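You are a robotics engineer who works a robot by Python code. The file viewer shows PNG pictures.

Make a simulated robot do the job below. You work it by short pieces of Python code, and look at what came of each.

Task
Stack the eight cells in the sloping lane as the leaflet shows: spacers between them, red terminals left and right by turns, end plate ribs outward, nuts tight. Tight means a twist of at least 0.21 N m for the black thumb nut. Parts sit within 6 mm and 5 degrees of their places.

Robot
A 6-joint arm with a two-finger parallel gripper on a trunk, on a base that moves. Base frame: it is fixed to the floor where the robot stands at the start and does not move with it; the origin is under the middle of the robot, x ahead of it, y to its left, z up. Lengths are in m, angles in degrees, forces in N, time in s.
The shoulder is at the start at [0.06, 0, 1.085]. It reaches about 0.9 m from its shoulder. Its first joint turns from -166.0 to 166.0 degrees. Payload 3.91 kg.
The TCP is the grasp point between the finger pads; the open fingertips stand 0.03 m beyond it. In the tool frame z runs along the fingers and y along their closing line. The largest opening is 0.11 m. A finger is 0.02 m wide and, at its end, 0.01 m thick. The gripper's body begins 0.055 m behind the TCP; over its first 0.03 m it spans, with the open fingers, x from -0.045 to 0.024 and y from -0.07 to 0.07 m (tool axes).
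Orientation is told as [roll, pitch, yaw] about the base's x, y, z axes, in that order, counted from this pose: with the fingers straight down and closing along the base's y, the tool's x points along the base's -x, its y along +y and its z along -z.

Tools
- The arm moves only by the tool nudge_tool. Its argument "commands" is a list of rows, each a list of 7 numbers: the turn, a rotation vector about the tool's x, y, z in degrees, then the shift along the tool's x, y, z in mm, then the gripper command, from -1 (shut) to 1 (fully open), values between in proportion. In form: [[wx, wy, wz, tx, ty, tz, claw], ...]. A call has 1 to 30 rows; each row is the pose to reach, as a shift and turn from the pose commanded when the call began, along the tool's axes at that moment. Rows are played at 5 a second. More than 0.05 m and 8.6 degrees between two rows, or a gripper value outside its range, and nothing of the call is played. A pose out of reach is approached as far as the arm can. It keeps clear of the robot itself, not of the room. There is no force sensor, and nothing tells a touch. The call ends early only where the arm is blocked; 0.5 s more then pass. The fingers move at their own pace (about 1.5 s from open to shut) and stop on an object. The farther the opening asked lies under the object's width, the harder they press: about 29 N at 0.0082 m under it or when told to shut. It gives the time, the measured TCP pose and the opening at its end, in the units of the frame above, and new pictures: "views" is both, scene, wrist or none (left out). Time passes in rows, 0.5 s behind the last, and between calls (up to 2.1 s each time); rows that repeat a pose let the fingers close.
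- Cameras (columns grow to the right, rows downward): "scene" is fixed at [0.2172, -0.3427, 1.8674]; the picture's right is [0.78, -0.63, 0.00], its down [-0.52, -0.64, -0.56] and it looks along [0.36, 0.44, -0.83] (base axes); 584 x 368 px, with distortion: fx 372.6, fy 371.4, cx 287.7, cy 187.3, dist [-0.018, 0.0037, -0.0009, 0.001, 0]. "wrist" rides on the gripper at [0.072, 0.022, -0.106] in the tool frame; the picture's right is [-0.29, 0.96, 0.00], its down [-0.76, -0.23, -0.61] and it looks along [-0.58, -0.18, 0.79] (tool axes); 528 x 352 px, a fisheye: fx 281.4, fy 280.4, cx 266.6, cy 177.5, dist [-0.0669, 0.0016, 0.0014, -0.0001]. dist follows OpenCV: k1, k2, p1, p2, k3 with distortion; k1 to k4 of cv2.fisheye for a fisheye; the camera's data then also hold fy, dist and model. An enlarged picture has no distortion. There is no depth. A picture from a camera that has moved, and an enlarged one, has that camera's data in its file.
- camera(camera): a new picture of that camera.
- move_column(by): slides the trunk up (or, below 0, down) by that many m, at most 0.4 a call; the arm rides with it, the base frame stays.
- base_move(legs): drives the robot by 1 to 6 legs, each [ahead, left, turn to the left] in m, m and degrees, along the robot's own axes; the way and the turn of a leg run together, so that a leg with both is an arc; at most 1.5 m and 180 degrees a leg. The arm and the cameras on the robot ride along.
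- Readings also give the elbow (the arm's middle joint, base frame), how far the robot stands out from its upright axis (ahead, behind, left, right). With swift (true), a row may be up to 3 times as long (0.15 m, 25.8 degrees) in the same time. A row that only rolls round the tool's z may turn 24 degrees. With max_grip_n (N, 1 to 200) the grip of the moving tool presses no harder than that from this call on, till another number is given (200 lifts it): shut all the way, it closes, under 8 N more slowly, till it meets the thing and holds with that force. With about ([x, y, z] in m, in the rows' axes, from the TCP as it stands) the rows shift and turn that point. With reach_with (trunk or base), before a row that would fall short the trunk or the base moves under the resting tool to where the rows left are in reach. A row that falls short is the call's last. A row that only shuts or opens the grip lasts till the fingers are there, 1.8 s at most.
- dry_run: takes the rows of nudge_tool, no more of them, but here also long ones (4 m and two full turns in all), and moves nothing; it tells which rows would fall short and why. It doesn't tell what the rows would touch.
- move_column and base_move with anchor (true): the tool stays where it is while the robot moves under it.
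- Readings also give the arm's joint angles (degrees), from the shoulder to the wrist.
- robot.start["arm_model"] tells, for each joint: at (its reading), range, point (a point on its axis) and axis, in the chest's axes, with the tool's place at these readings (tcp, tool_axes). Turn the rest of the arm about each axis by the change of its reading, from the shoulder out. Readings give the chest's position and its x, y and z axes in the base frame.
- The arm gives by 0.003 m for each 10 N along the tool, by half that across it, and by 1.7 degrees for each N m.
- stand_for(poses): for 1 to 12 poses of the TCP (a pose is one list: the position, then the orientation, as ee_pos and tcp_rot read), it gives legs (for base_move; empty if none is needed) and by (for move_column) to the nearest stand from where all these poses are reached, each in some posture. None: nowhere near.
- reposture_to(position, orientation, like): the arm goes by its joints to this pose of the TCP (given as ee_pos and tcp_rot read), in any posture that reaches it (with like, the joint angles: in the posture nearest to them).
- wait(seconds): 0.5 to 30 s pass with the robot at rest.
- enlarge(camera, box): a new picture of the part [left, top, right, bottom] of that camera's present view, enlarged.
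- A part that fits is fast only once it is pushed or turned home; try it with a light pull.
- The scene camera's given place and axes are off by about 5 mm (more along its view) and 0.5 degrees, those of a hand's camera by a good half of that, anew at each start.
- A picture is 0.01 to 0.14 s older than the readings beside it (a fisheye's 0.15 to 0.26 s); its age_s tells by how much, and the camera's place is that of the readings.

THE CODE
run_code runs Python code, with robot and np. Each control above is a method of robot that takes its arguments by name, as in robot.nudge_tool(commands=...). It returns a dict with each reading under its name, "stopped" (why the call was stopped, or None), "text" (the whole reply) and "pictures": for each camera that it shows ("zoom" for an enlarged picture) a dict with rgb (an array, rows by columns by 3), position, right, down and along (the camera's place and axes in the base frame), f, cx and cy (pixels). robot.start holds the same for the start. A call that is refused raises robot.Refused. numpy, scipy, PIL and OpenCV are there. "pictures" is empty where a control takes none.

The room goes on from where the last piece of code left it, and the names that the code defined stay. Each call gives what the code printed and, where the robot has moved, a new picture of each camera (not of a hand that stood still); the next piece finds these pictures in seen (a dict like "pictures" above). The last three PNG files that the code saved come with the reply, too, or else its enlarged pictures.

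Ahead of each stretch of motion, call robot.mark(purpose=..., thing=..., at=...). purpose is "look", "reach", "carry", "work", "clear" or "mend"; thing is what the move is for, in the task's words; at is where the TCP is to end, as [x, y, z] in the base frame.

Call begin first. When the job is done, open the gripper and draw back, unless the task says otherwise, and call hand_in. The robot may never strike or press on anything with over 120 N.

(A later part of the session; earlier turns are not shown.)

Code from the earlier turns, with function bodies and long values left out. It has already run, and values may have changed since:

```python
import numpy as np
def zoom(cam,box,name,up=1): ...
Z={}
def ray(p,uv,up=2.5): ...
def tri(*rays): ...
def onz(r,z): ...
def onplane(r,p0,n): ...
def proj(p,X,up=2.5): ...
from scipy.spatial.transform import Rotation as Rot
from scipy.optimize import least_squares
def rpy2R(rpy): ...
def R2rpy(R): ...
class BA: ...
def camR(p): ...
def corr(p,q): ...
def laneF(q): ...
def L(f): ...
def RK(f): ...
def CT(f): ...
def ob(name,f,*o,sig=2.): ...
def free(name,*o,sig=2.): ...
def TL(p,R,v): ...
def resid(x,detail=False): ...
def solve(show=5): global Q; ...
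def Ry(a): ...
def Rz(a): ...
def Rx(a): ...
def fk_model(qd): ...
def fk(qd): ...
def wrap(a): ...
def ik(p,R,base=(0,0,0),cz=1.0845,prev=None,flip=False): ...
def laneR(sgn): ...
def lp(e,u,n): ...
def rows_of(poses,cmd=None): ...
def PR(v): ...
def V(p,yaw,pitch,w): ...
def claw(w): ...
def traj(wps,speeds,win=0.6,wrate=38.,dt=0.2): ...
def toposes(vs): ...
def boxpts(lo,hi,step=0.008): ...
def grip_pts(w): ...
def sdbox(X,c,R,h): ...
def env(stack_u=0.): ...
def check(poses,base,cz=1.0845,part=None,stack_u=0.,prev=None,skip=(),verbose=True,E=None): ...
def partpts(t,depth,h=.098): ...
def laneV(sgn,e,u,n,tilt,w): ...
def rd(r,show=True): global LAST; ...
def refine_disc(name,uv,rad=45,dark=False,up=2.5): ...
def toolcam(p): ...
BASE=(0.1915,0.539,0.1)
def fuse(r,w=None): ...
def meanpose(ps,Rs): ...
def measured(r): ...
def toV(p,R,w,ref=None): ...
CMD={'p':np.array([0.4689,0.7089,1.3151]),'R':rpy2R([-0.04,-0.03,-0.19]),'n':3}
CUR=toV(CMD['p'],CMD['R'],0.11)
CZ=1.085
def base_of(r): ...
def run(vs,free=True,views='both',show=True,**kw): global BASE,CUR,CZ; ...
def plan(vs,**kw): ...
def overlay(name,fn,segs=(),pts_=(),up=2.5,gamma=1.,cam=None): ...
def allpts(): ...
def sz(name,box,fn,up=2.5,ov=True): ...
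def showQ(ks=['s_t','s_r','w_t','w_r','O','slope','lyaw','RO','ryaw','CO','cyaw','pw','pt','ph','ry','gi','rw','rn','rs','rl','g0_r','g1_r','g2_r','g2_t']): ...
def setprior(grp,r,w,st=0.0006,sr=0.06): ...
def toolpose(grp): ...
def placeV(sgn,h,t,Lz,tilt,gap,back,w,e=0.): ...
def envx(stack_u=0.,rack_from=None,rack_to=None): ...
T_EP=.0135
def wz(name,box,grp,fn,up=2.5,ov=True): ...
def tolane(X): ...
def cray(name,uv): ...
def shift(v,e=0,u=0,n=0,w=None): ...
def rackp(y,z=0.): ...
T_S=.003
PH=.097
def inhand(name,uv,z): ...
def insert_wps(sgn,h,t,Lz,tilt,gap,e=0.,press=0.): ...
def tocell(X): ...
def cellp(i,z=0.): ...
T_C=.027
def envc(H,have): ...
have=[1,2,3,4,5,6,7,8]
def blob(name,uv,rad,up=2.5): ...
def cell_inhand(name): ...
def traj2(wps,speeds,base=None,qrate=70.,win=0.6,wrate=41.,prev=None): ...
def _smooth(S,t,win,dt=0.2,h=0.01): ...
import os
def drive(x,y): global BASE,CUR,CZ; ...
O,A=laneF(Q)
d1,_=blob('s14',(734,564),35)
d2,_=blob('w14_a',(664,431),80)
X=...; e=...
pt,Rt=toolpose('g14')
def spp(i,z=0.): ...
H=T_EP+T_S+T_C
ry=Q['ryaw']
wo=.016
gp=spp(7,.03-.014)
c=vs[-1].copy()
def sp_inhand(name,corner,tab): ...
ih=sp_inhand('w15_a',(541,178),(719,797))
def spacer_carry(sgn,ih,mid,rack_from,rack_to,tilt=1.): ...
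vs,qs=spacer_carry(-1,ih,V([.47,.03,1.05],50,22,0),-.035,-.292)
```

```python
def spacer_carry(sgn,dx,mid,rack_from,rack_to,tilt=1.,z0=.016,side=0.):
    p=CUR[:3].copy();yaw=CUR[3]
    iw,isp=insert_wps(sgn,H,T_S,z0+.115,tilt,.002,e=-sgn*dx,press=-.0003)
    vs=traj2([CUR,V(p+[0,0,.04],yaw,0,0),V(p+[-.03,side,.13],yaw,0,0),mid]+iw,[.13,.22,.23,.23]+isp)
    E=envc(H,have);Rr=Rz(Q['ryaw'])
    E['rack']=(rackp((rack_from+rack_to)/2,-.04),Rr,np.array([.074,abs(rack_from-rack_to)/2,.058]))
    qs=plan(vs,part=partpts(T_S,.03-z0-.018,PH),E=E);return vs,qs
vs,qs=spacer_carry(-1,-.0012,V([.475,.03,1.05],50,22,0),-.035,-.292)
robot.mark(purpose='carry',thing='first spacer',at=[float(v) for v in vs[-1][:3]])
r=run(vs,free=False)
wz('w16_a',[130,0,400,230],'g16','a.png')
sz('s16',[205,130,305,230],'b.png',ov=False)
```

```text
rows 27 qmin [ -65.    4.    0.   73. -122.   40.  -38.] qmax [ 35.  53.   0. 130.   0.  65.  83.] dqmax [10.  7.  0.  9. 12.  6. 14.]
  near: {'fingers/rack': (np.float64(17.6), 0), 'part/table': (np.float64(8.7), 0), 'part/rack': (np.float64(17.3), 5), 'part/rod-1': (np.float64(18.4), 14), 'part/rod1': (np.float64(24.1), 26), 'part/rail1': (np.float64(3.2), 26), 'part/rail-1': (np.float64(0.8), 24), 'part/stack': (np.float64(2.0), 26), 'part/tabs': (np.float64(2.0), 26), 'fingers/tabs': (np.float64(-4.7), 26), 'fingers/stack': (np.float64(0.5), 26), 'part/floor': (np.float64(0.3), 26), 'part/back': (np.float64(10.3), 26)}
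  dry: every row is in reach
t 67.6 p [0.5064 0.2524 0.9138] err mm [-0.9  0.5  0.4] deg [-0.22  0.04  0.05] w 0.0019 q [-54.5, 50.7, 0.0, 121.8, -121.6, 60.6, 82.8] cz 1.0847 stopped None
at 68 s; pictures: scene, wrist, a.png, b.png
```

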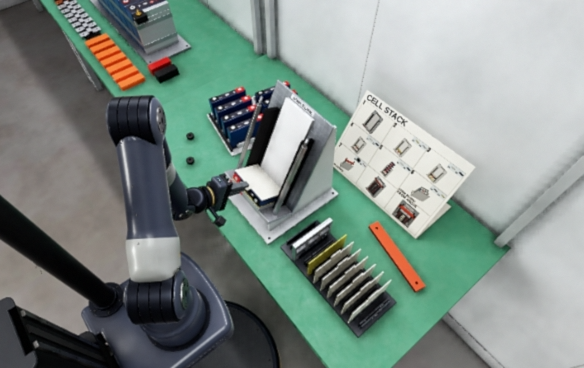

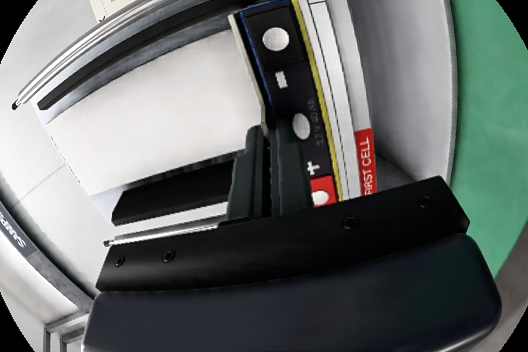

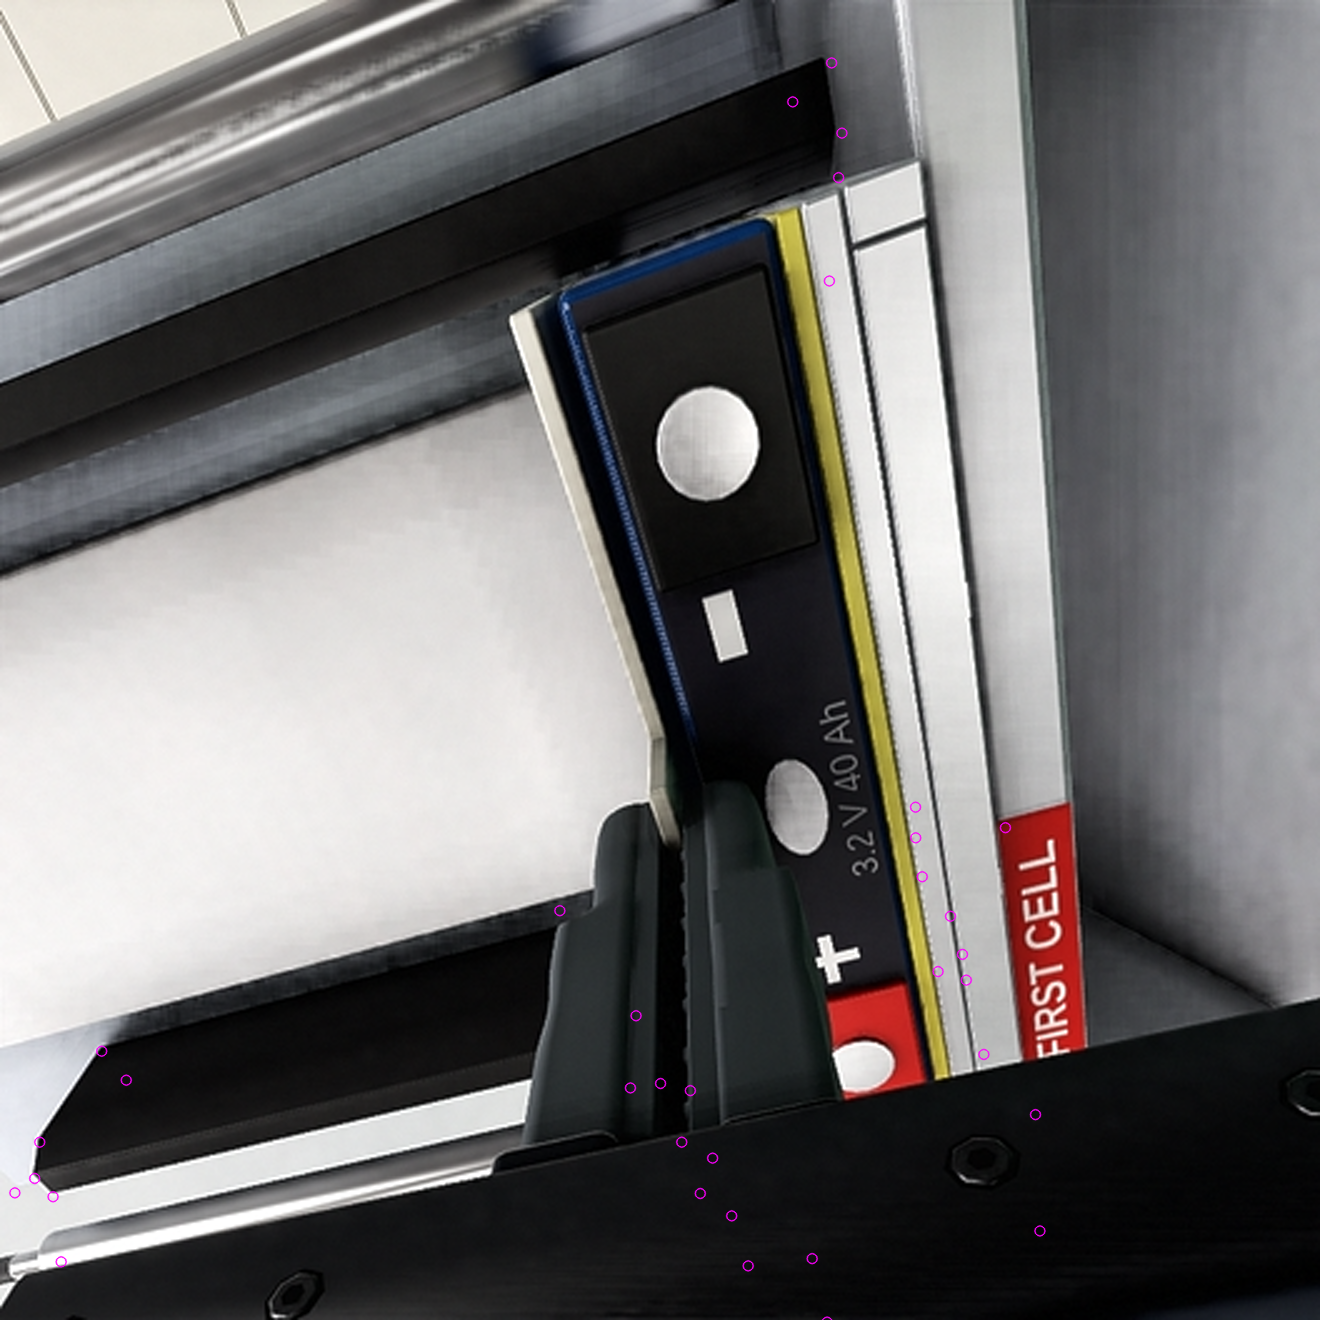

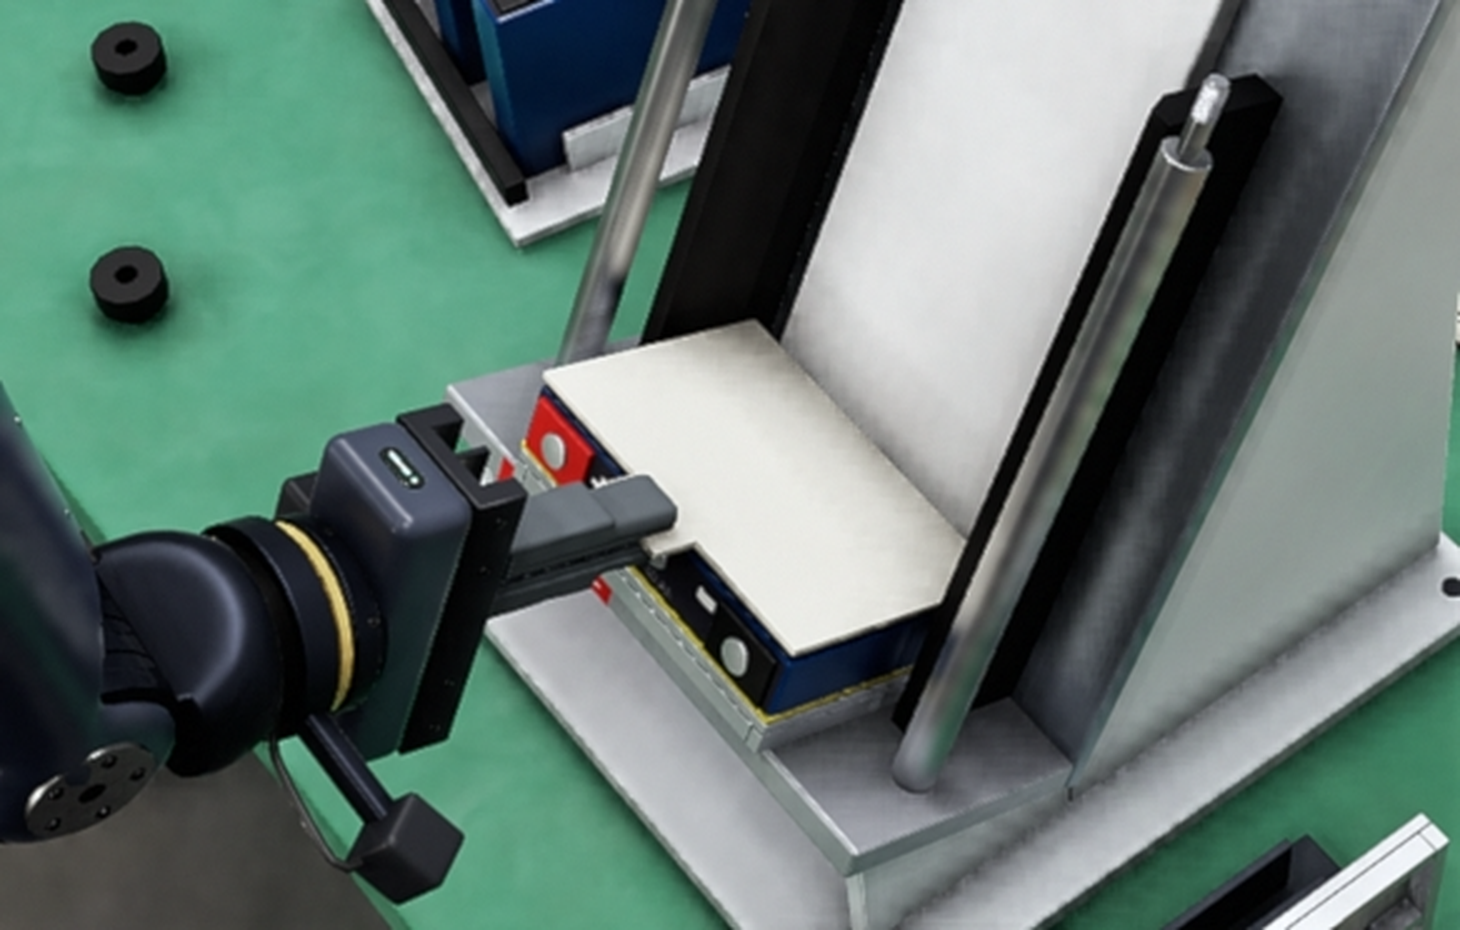

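```python
def leave_spacer(w=.012):
    o=shift(CUR,u=-.002,w=w);return o,shift(o,n=.03)
o,o2=leave_spacer()
Bb=(0.19,0.48);leg=np.array([Bb[0]-BASE[0],Bb[1]-BASE[1],0]);cy=Q['cyaw']
TT=np.array([.47,.10,1.0])
vs=[o]+traj2([o,o2,shift(o2,n=.015,u=.025,w=.02),V(TT,cy,0,.04)],[.06,.15,.2])
H=H+T_S
qs=plan(vs,E=envc(H,have))
def checkdrive(v,Bb,part=None):
    leg=np.array([Bb[0]-BASE[0],Bb[1]-BASE[1],0]);p,R=PR(v);E=envc(H,have);m=(1,)
    G=grip_pts(v[5]);X=np.vstack(list(G.values())+([part] if part is not None else [])+[boxpts((-.055,-.055,-.26),(.055,.055,-.15),.02)])@R.T+p
    for s in np.linspace(0,1,40):
        for n,bx in E.items():
            d=sdbox(X+leg*s,*bx).min()
            if d<m[0]: m=(d,n,round(s,2))
    print('drive clearance',m);return m[0]
assert checkdrive(vs[-1],Bb)>.025
robot.mark(purpose='clear',thing='first spacer',at=[float(v) for v in vs[-1][:3]])
r=run(vs)
sz('s17',[205,130,305,230],'b.png',ov=False)
```

```text
rows 22 qmin [ -60.   17.    0.  110. -122.   50.   23.] qmax [-13.  51.   0. 126.   0.  61.  83.] dqmax [ 4.  5.  0.  2. 11.  4.  8.]
  near: {'fingers/stack': (np.float64(0.4), 0), 'fingers/tabs': (np.float64(-14.4), 0)}
  dry: every row is in reach
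drive clearance (np.float64(0.06556169682878332), 'tabs', np.float64(0.44))
t 72.4 p [0.4685 0.0993 1.0003] err mm [-1.5 -0.7  0.3] deg [ 0.04 -0.04 -0.08] w 0.0391 q [-12.8, 16.8, 0.0, 112.7, 0.1, 50.4, 22.7] cz 1.0851 stopped None
at 72 s; pictures: scene, wrist, b.png
```

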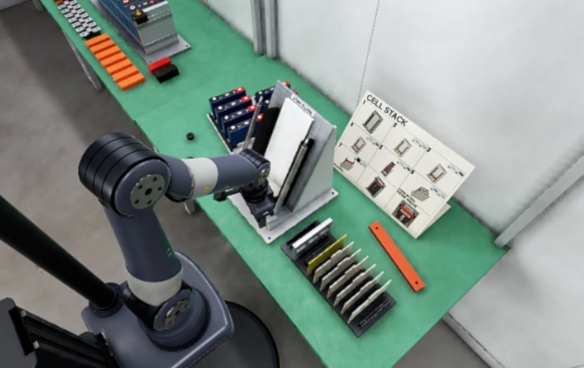

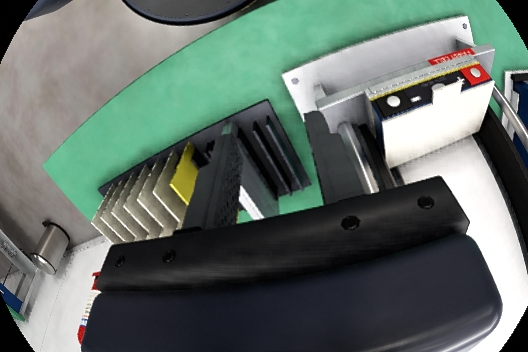

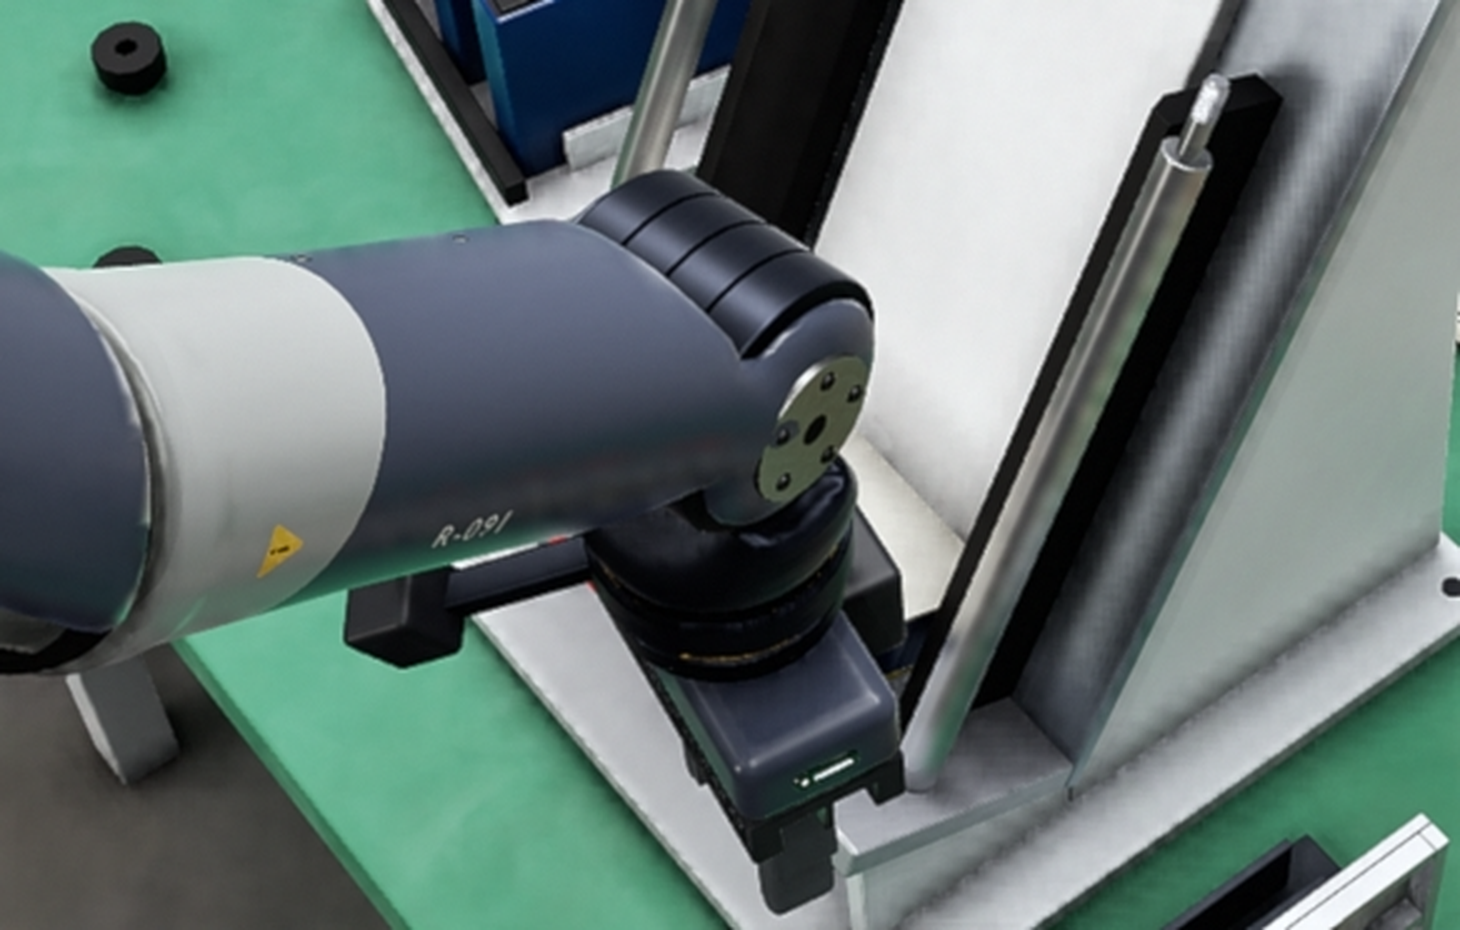

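```python
wz('w17_a',[350,30,500,180],'g17','a.png',up=2,ov=False)
gp=cellp(7,.004);wo=.040
robot.mark(purpose='reach',thing='second cell',at=[float(v) for v in gp])
r=drive(*Bb)
def reach_cell(i,yaw):
    gp=cellp(i,.004);wo=.04
    d=CUR[:3]-gp;d[2]=0;d*=min(.03,np.linalg.norm(d)/2)/np.linalg.norm(d)
    vs=traj2([CUR,V(gp+d+[0,0,.085],yaw,0,wo),V(gp+[0,0,.045],yaw,0,wo),V(gp,yaw,0,wo)],[.23,.15,.08])
    qs=plan(vs,E=envc(H,have));assert qs is not None
    c=vs[-1].copy();c[5]=0
    return vs+[vs[-1],c]
vs=reach_cell(7,cy)
r=run(vs,free=False)
wz('w18_a',[130,0,400,230],'g18','b.png',ov=False);ih=cell_inhand('w18_a');os.remove('b.png')
sz('s18',[205,130,305,230],'c.png',ov=False)
```

```text
t 75.3 base [ 0.1907  0.4752 -0.1776] tcp [0.5606 0.5446 1.0008] vs carried [-0.5 -0.4  0.7] rot [-0.09  0.02  0.05] stopped None
rows 14 qmin [-13.  17.   0.  33.   0.  51.  20.] qmax [-10.  75.   0. 112.   0.  75.  23.] dqmax [ 1.  7.  0. 12.  0.  5.  1.]
  near: {'fingers/c6': (np.float64(10.6), 13), 'fingers/c7': (np.float64(6.5), 10)}
  dry: every row is in reach
t 79.8 p [0.8945 0.5873 0.8732] err mm [-0.   1.1  0.3] deg [-0.24  0.13  0.03] w 0.0267 q [-10.2, 74.5, 0.0, 33.4, -0.2, 72.1, 20.2] cz 1.0846 stopped None
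in hand: dx -0.9  top z 8.4  dy -0.1 res [ 0.  -0.  -0.1  0. ] areas 11697 5585 [554.3 546.5] [693.3 931.2]
at 80 s; pictures: scene, wrist, a.png, c.png
```

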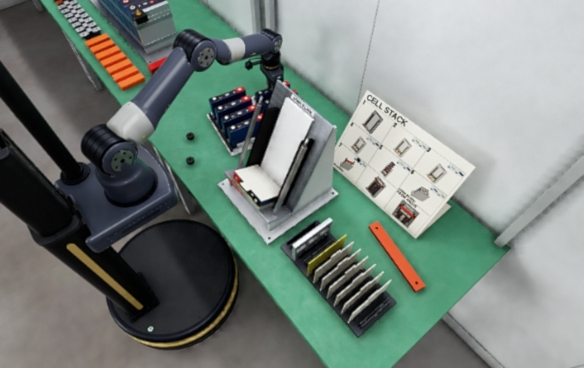

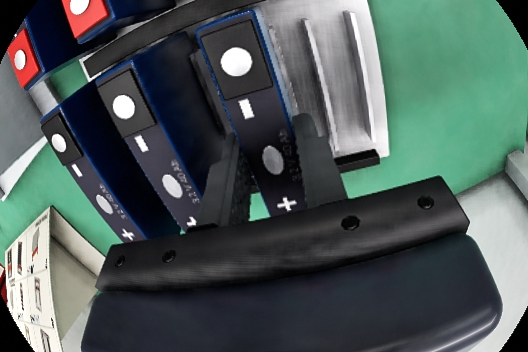

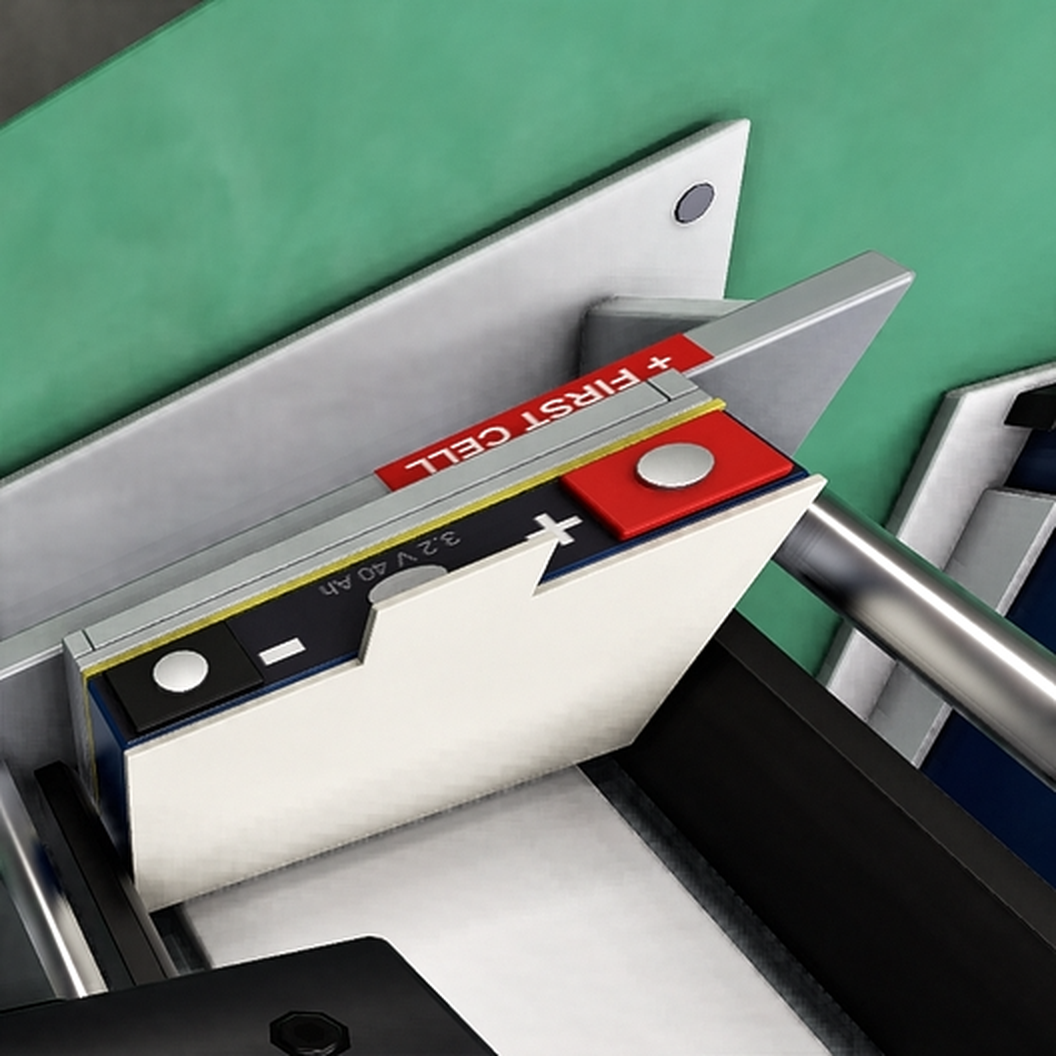

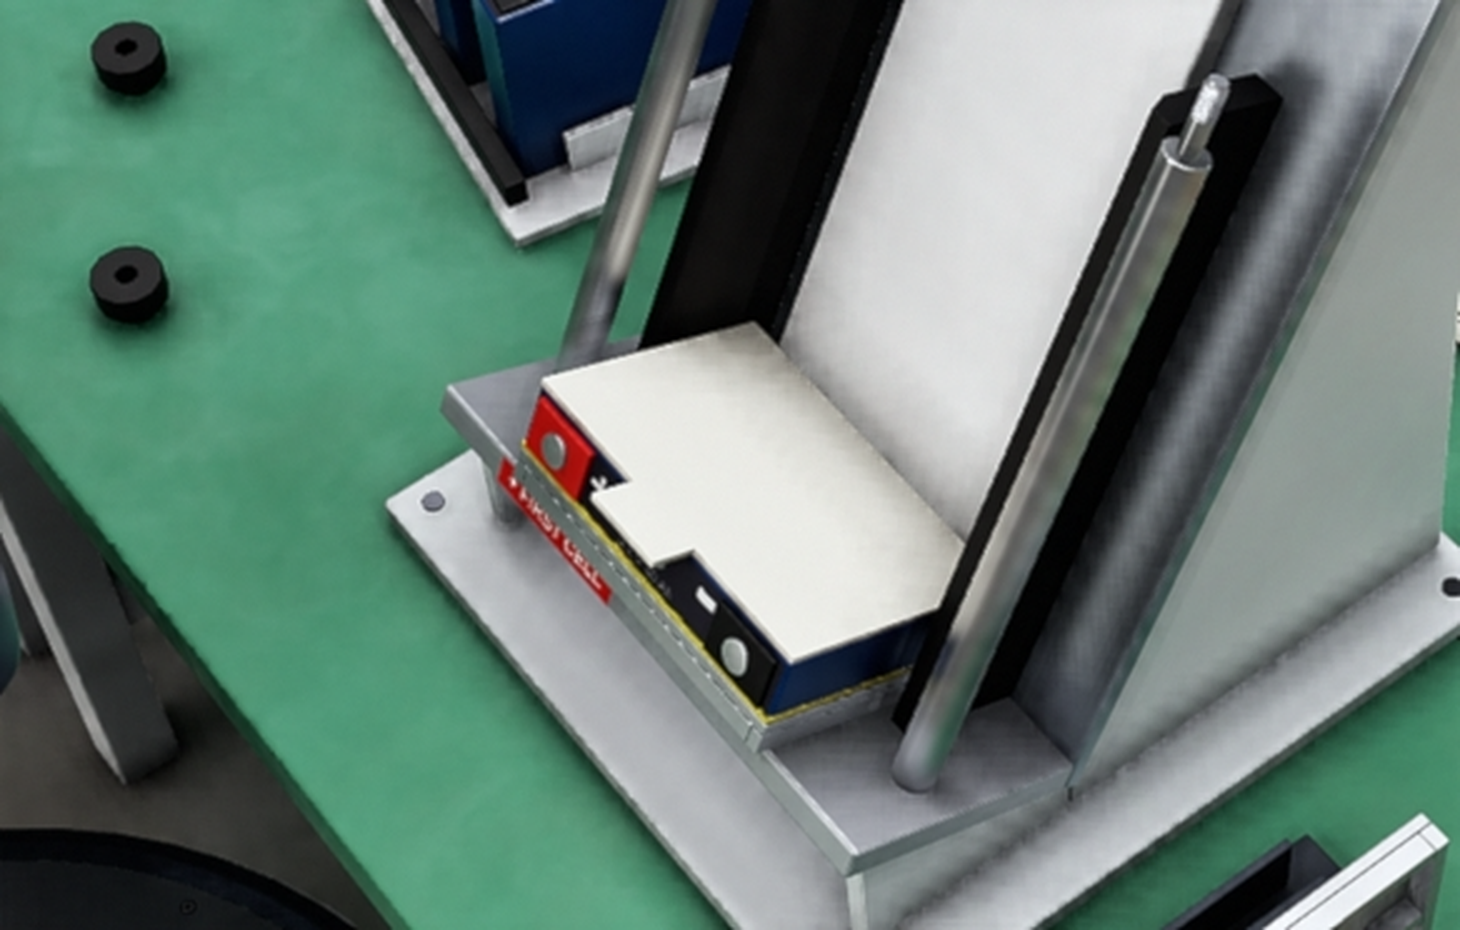

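```python
have.remove(7)
def cell_carry_B(ih,mids):
    p=CUR[:3].copy();yaw=CUR[3]
    iw,isp=insert_wps(1,H,T_C,ih[1]+.097,9,.0038,e=-ih[0])
    wps=[CUR,V(p+[0,0,.04],yaw,0,0),V(p+[-.003,0,.118],yaw,0,0)]+mids+iw
    vs=traj2(wps,[.11,.2]+[.23]*len(mids)+[.2]+isp,win=0.6)
    qs=plan(vs,part=partpts(T_C,.022,.097),E=envc(H,have));return vs,qs
p=CUR[:3]
vs,qs=cell_carry_B(ih,[V(p+[-.07,0,.14],-16,0,0),V([.52,.47,1.03],-65,-20,0),V([.46,.33,1.01],-88,-45,0)])
print(qs[::3].round(0))
```

```text
rows 30 qmin [-11.  -5.   0.  33.  -0.  34. -78.] qmax [ 74.  74.   0. 141. 112.  81.  43.] dqmax [10.  8.  0. 13. 10.  7. 14.]
  near: {'part/table': (np.float64(8.4), 0), 'part/c3': (np.float64(16.1), 4), 'part/c6': (np.float64(29.6), 4), 'part/rod1': (np.float64(17.6), 15), 'part/stack': (np.float64(3.9), 29), 'part/tabs': (np.float64(3.9), 29), 'part/rod-1': (np.float64(23.8), 23), 'part/rail1': (np.float64(1.1), 28), 'part/rail-1': (np.float64(2.9), 26), 'fingers/tabs': (np.float64(19.0), 29), 'fingers/stack': (np.float64(19.0), 29), 'part/floor': (np.float64(0.4), 29), 'part/back': (np.float64(10.4), 29)}
  dry: every row is in reach
[[-10.  74.   0.  34.  -0.  72.  20.]
 [-10.  69.   0.  33.  -0.  78.  20.]
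 [-11.  52.   0.  54.   1.  74.  27.]
 [ -6.  30.   0.  90.   8.  55.  37.]
 [  3.   8.   0. 119.  15.  41.  43.]
 [ 26.  -5.   0. 135.  36.  34.  19.]
 [ 54.  -1.   0. 141.  64.  38. -23.]
 [ 74.  20.   0. 134.  87.  52. -58.]
 [ 68.  35.   0. 131. 104.  52. -74.]
 [ 62.  40.   0. 129. 112.  52. -78.]]
at 80 s; pictures: scene, wrist
```

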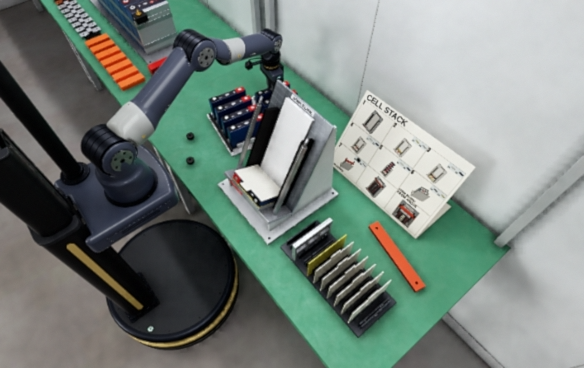

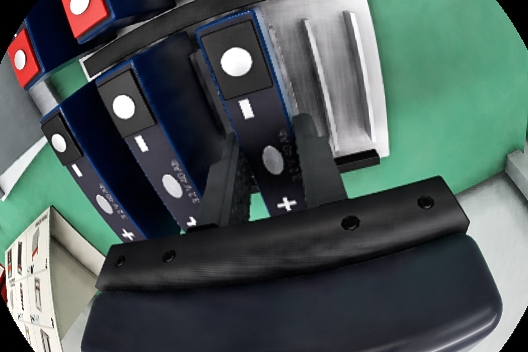

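```python
def run(vs,free=True,views='both',show=True,sag=0.,**kw):
    global CUR,BASE,CZ
    poses=vs if isinstance(vs[0],tuple) else toposes(vs)
    assert len(poses)<=30,len(poses)
    r=robot.nudge_tool(commands=rows_of(poses),views=views,**kw);rd(r,False)
    CMD['p'],CMD['R']=np.array(poses[-1][0]),poses[-1][1]
    if not isinstance(vs[0],tuple): CUR=np.array(vs[-1])
    p,R=measured(r);dp=p-CMD['p'];dr=Rot.from_matrix(R@CMD['R'].T).as_rotvec()
    BASE,CZ=base_of(r)
    if show: print('t',r['time_s'],'p',p,'err mm',(1000*dp).round(1),'deg',np.degrees(dr).round(2),'w',r['width'],'q',r['joint angles'],'cz',CZ,'stopped',r['stopped'])
    if r['stopped']: print(r['text']);raise RuntimeError('stopped')
    elif free:
        CMD['n']=min(CMD['n']+3,7);k=3/CMD['n']
        CMD['p']=CMD['p']+k*(dp+[0,0,sag])
        if not sag: CMD['R']=Rot.from_rotvec(0.25*dr).as_matrix()@CMD['R']
    return r
def cell_carry_B(ih,mids):
    p=CUR[:3].copy();yaw=CUR[3]
    iw,isp=insert_wps(1,H,T_C,ih[1]+.097,9,.0038,e=-ih[0])
    wps=[CUR,V(p+[0,0,.04],yaw,0,0),V(p+[-.003,0,.118],yaw,0,0)]+mids+iw[:2]
    vs=traj2(wps,[.11,.2]+[.23]*len(mids)+[.2,.12],win=0.7)
    qs=plan(vs,part=partpts(T_C,.022,.097),E=envc(H,have));return vs,iw
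vs,iw=cell_carry_B(ih,[V(p+[-.07,0,.14],-16,0,0),V([.515,.47,1.03],-65,-20,0),V([.455,.33,1.01],-88,-45,0)])
robot.mark(purpose='carry',thing='second cell',at=[float(v) for v in iw[-1][:3]])
r=run(vs,sag=.001)
wz('w19_a',[130,0,400,230],'g19','a.png');ih=cell_inhand('w19_a')
sz('s19',[205,130,305,230],'c.png',ov=False)
```

```text
rows 26 qmin [-11.  -6.   0.  33.  -0.  35. -72.] qmax [ 74.  74.   0. 141. 100.  80.  42.] dqmax [10.  8.  0. 13. 10.  7. 14.]
  near: {'part/table': (np.float64(8.0), 0), 'part/c3': (np.float64(16.8), 4), 'part/c6': (np.float64(29.8), 4), 'part/rod1': (np.float64(22.0), 23), 'part/stack': (np.float64(15.9), 25), 'part/tabs': (np.float64(15.9), 25), 'part/rod-1': (np.float64(23.8), 25), 'part/rail1': (np.float64(9.4), 25), 'part/rail-1': (np.float64(9.8), 25)}
  dry: every row is in reach
t 85.6 p [0.502  0.2546 0.9623] err mm [-0.2  0.5 -0.4] deg [-0.16  0.2   0.07] w 0.0267 q [69.6, 32.5, 0.0, 132.0, 100.3, 52.3, -71.8] cz 1.0845 stopped None
in hand: dx -0.8  top z 8.7  dy -0.1 res [ 0.1 -0.1 -0.2  0.1] areas 12062 5601 [554.7 544.4] [693.6 929.1]
at 86 s; pictures: scene, wrist, a.png, c.png
```

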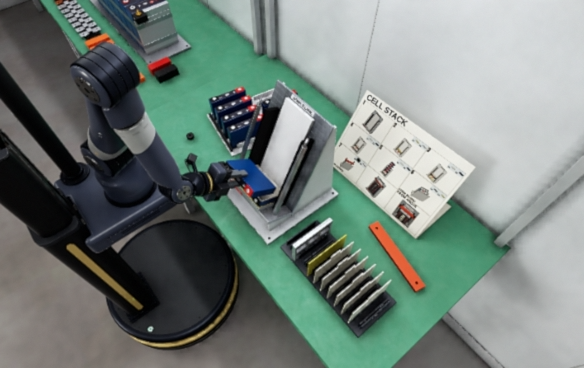

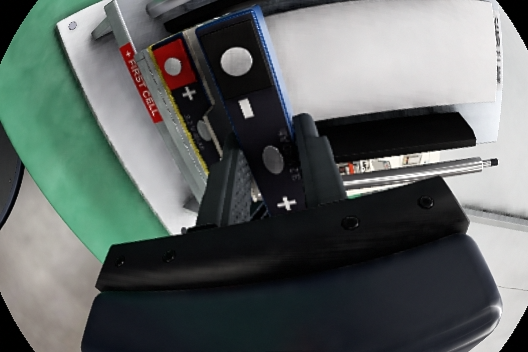

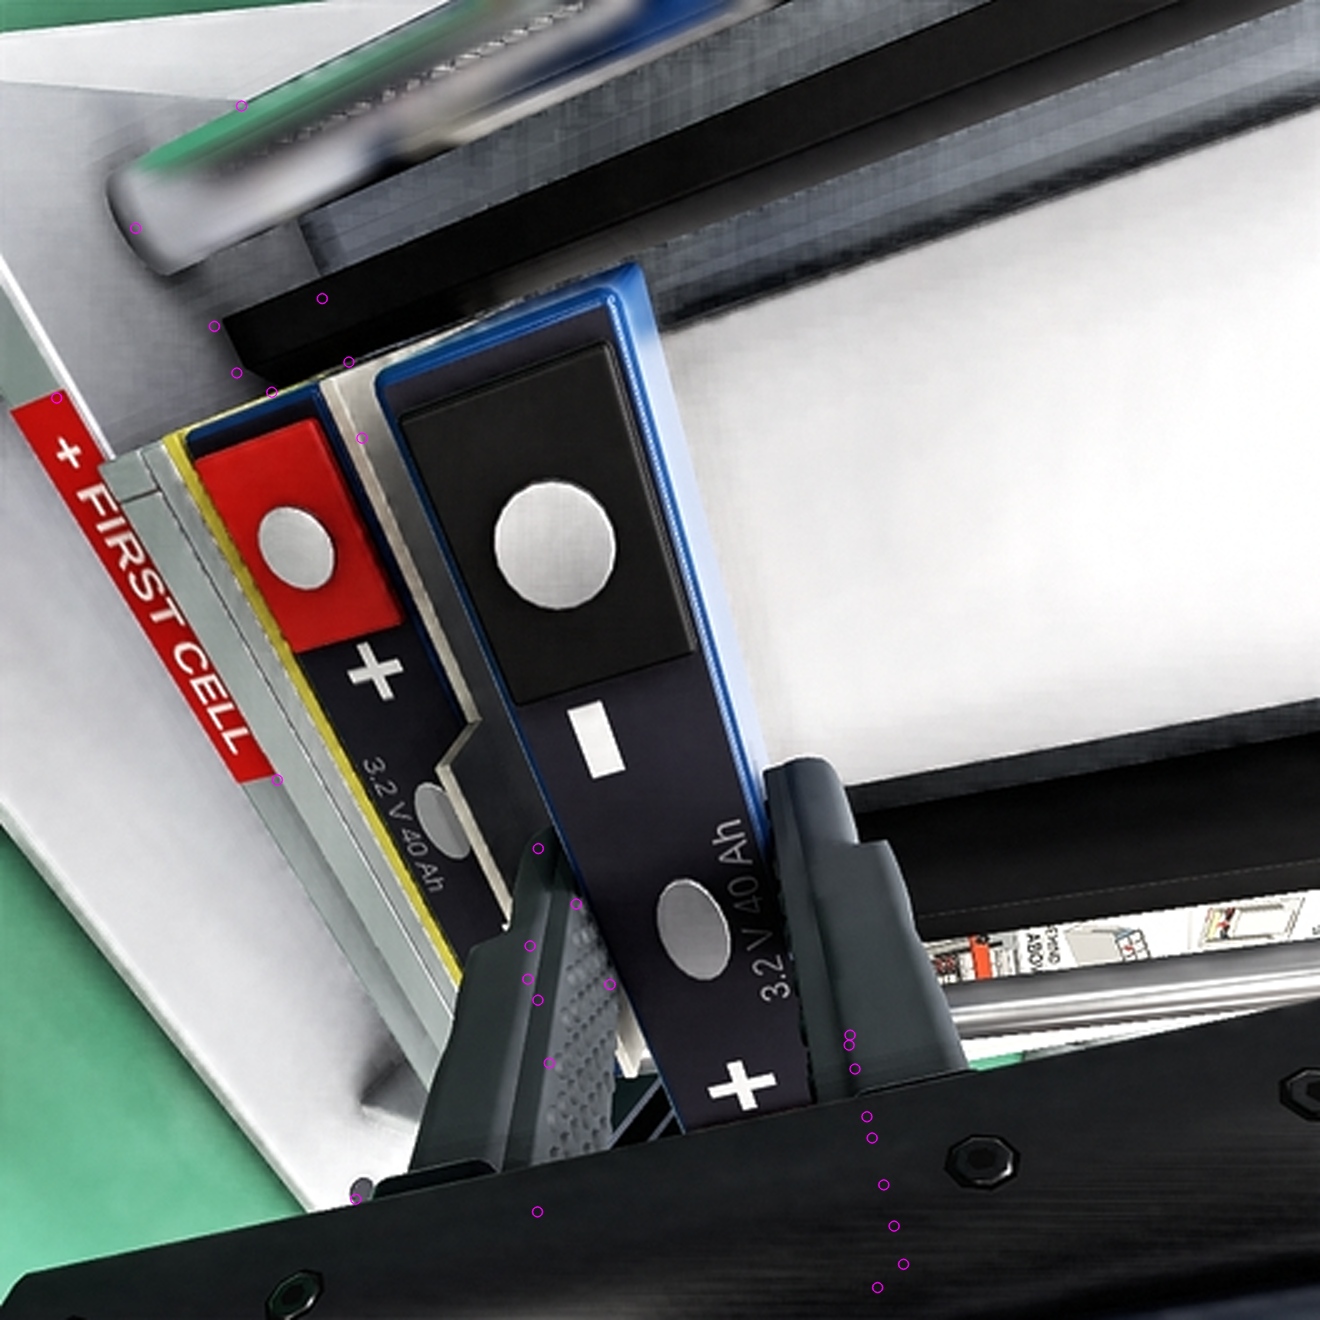

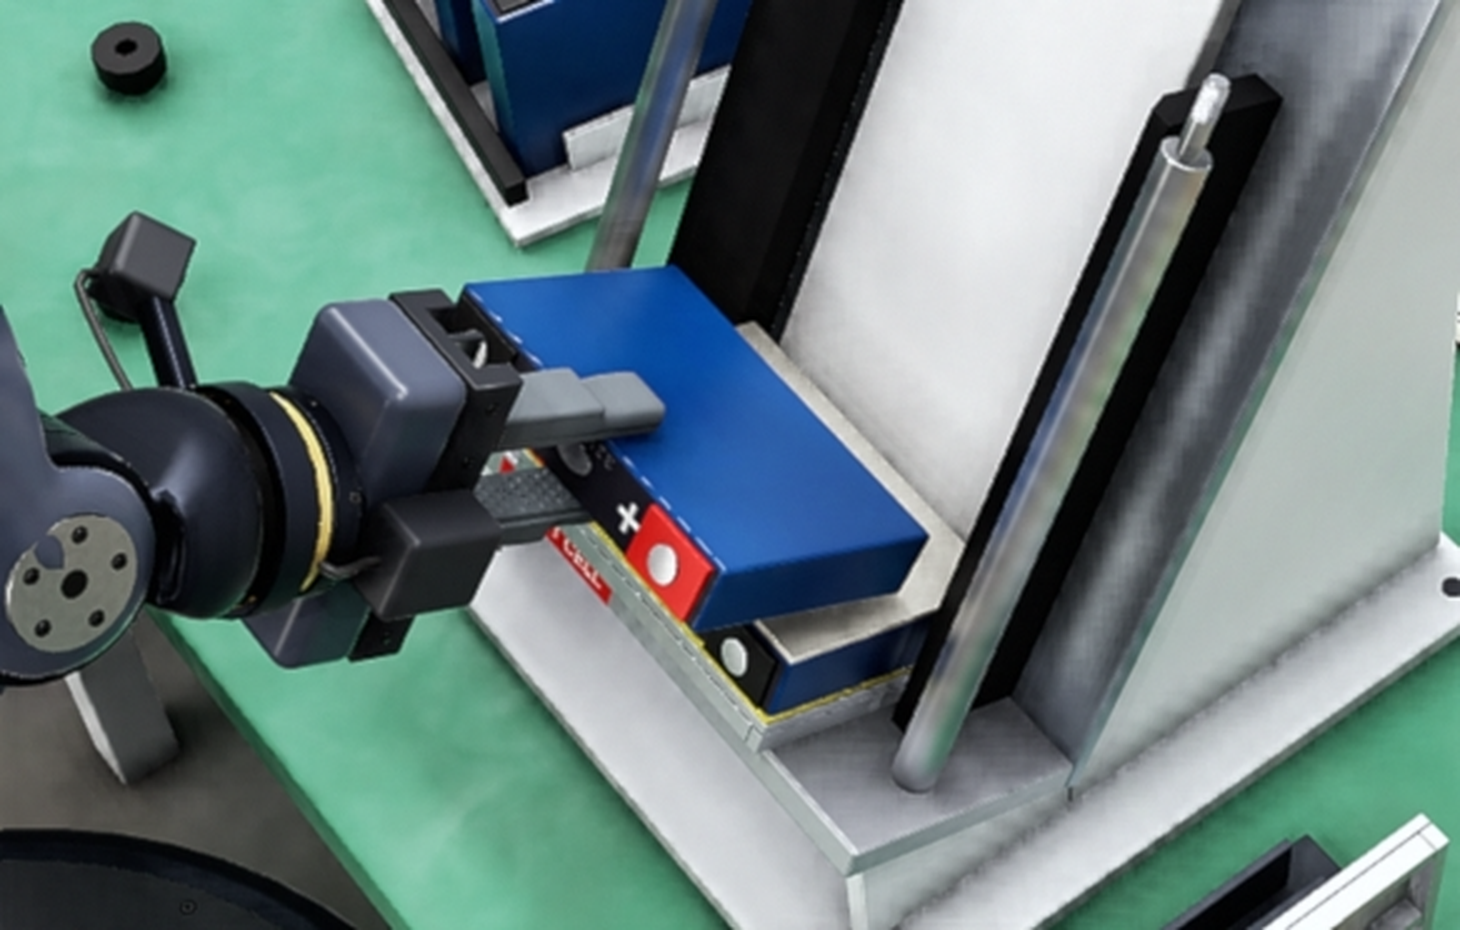

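```python
def seat_cell(sgn,ih,name,gap=.0043):
    global H
    iw,isp=insert_wps(sgn,H,T_C,ih[1]+.097,9,gap,e=-sgn*ih[0],press=0.)
    r=run(traj([CUR,iw[2],iw[3]],[.075,.04],win=0.5),free=False)
    p,R=measured(r);err=tolane(p)-tolane(CUR[:3]);print('lane err',err.round(1))
    assert abs(err[2])<3 and abs(err[0])<3 and r['width']>.026
    o=shift(CUR,u=.0003,w=.032);end=shift(o,n=.036)
    robot.mark(purpose='clear',thing=name,at=[float(v) for v in end[:3]])
    r=run([o,o]+traj([o,shift(o,n=.027),end],[.035,.06],win=0.4))
    H+=T_C
seat_cell(1,ih,'second cell')
wz('w20_a',[130,0,400,230],'g20','a.png')
sz('s20',[205,130,305,230],'c.png',ov=False)
```

```text
t 87.4 p [0.5432 0.253  0.9319] err mm [ 0.4 -0.3 -0. ] deg [-0.2   0.23  0.01] w 0.0267 q [60.9, 40.7, 0.0, 128.2, 112.6, 51.6, -77.9] cz 1.0845 stopped None
lane err [-0.3  0.1 -0.3]
t 90.9 p [0.5107 0.2553 0.9469] err mm [ 0.6  1.5 -0.1] deg [ 0.2  -0.02  0.14] w 0.0317 q [67.6, 36.9, 0.0, 131.1, 104.7, 52.9, -75.8] cz 1.0845 stopped None
at 91 s; pictures: scene, wrist, a.png, c.png
```

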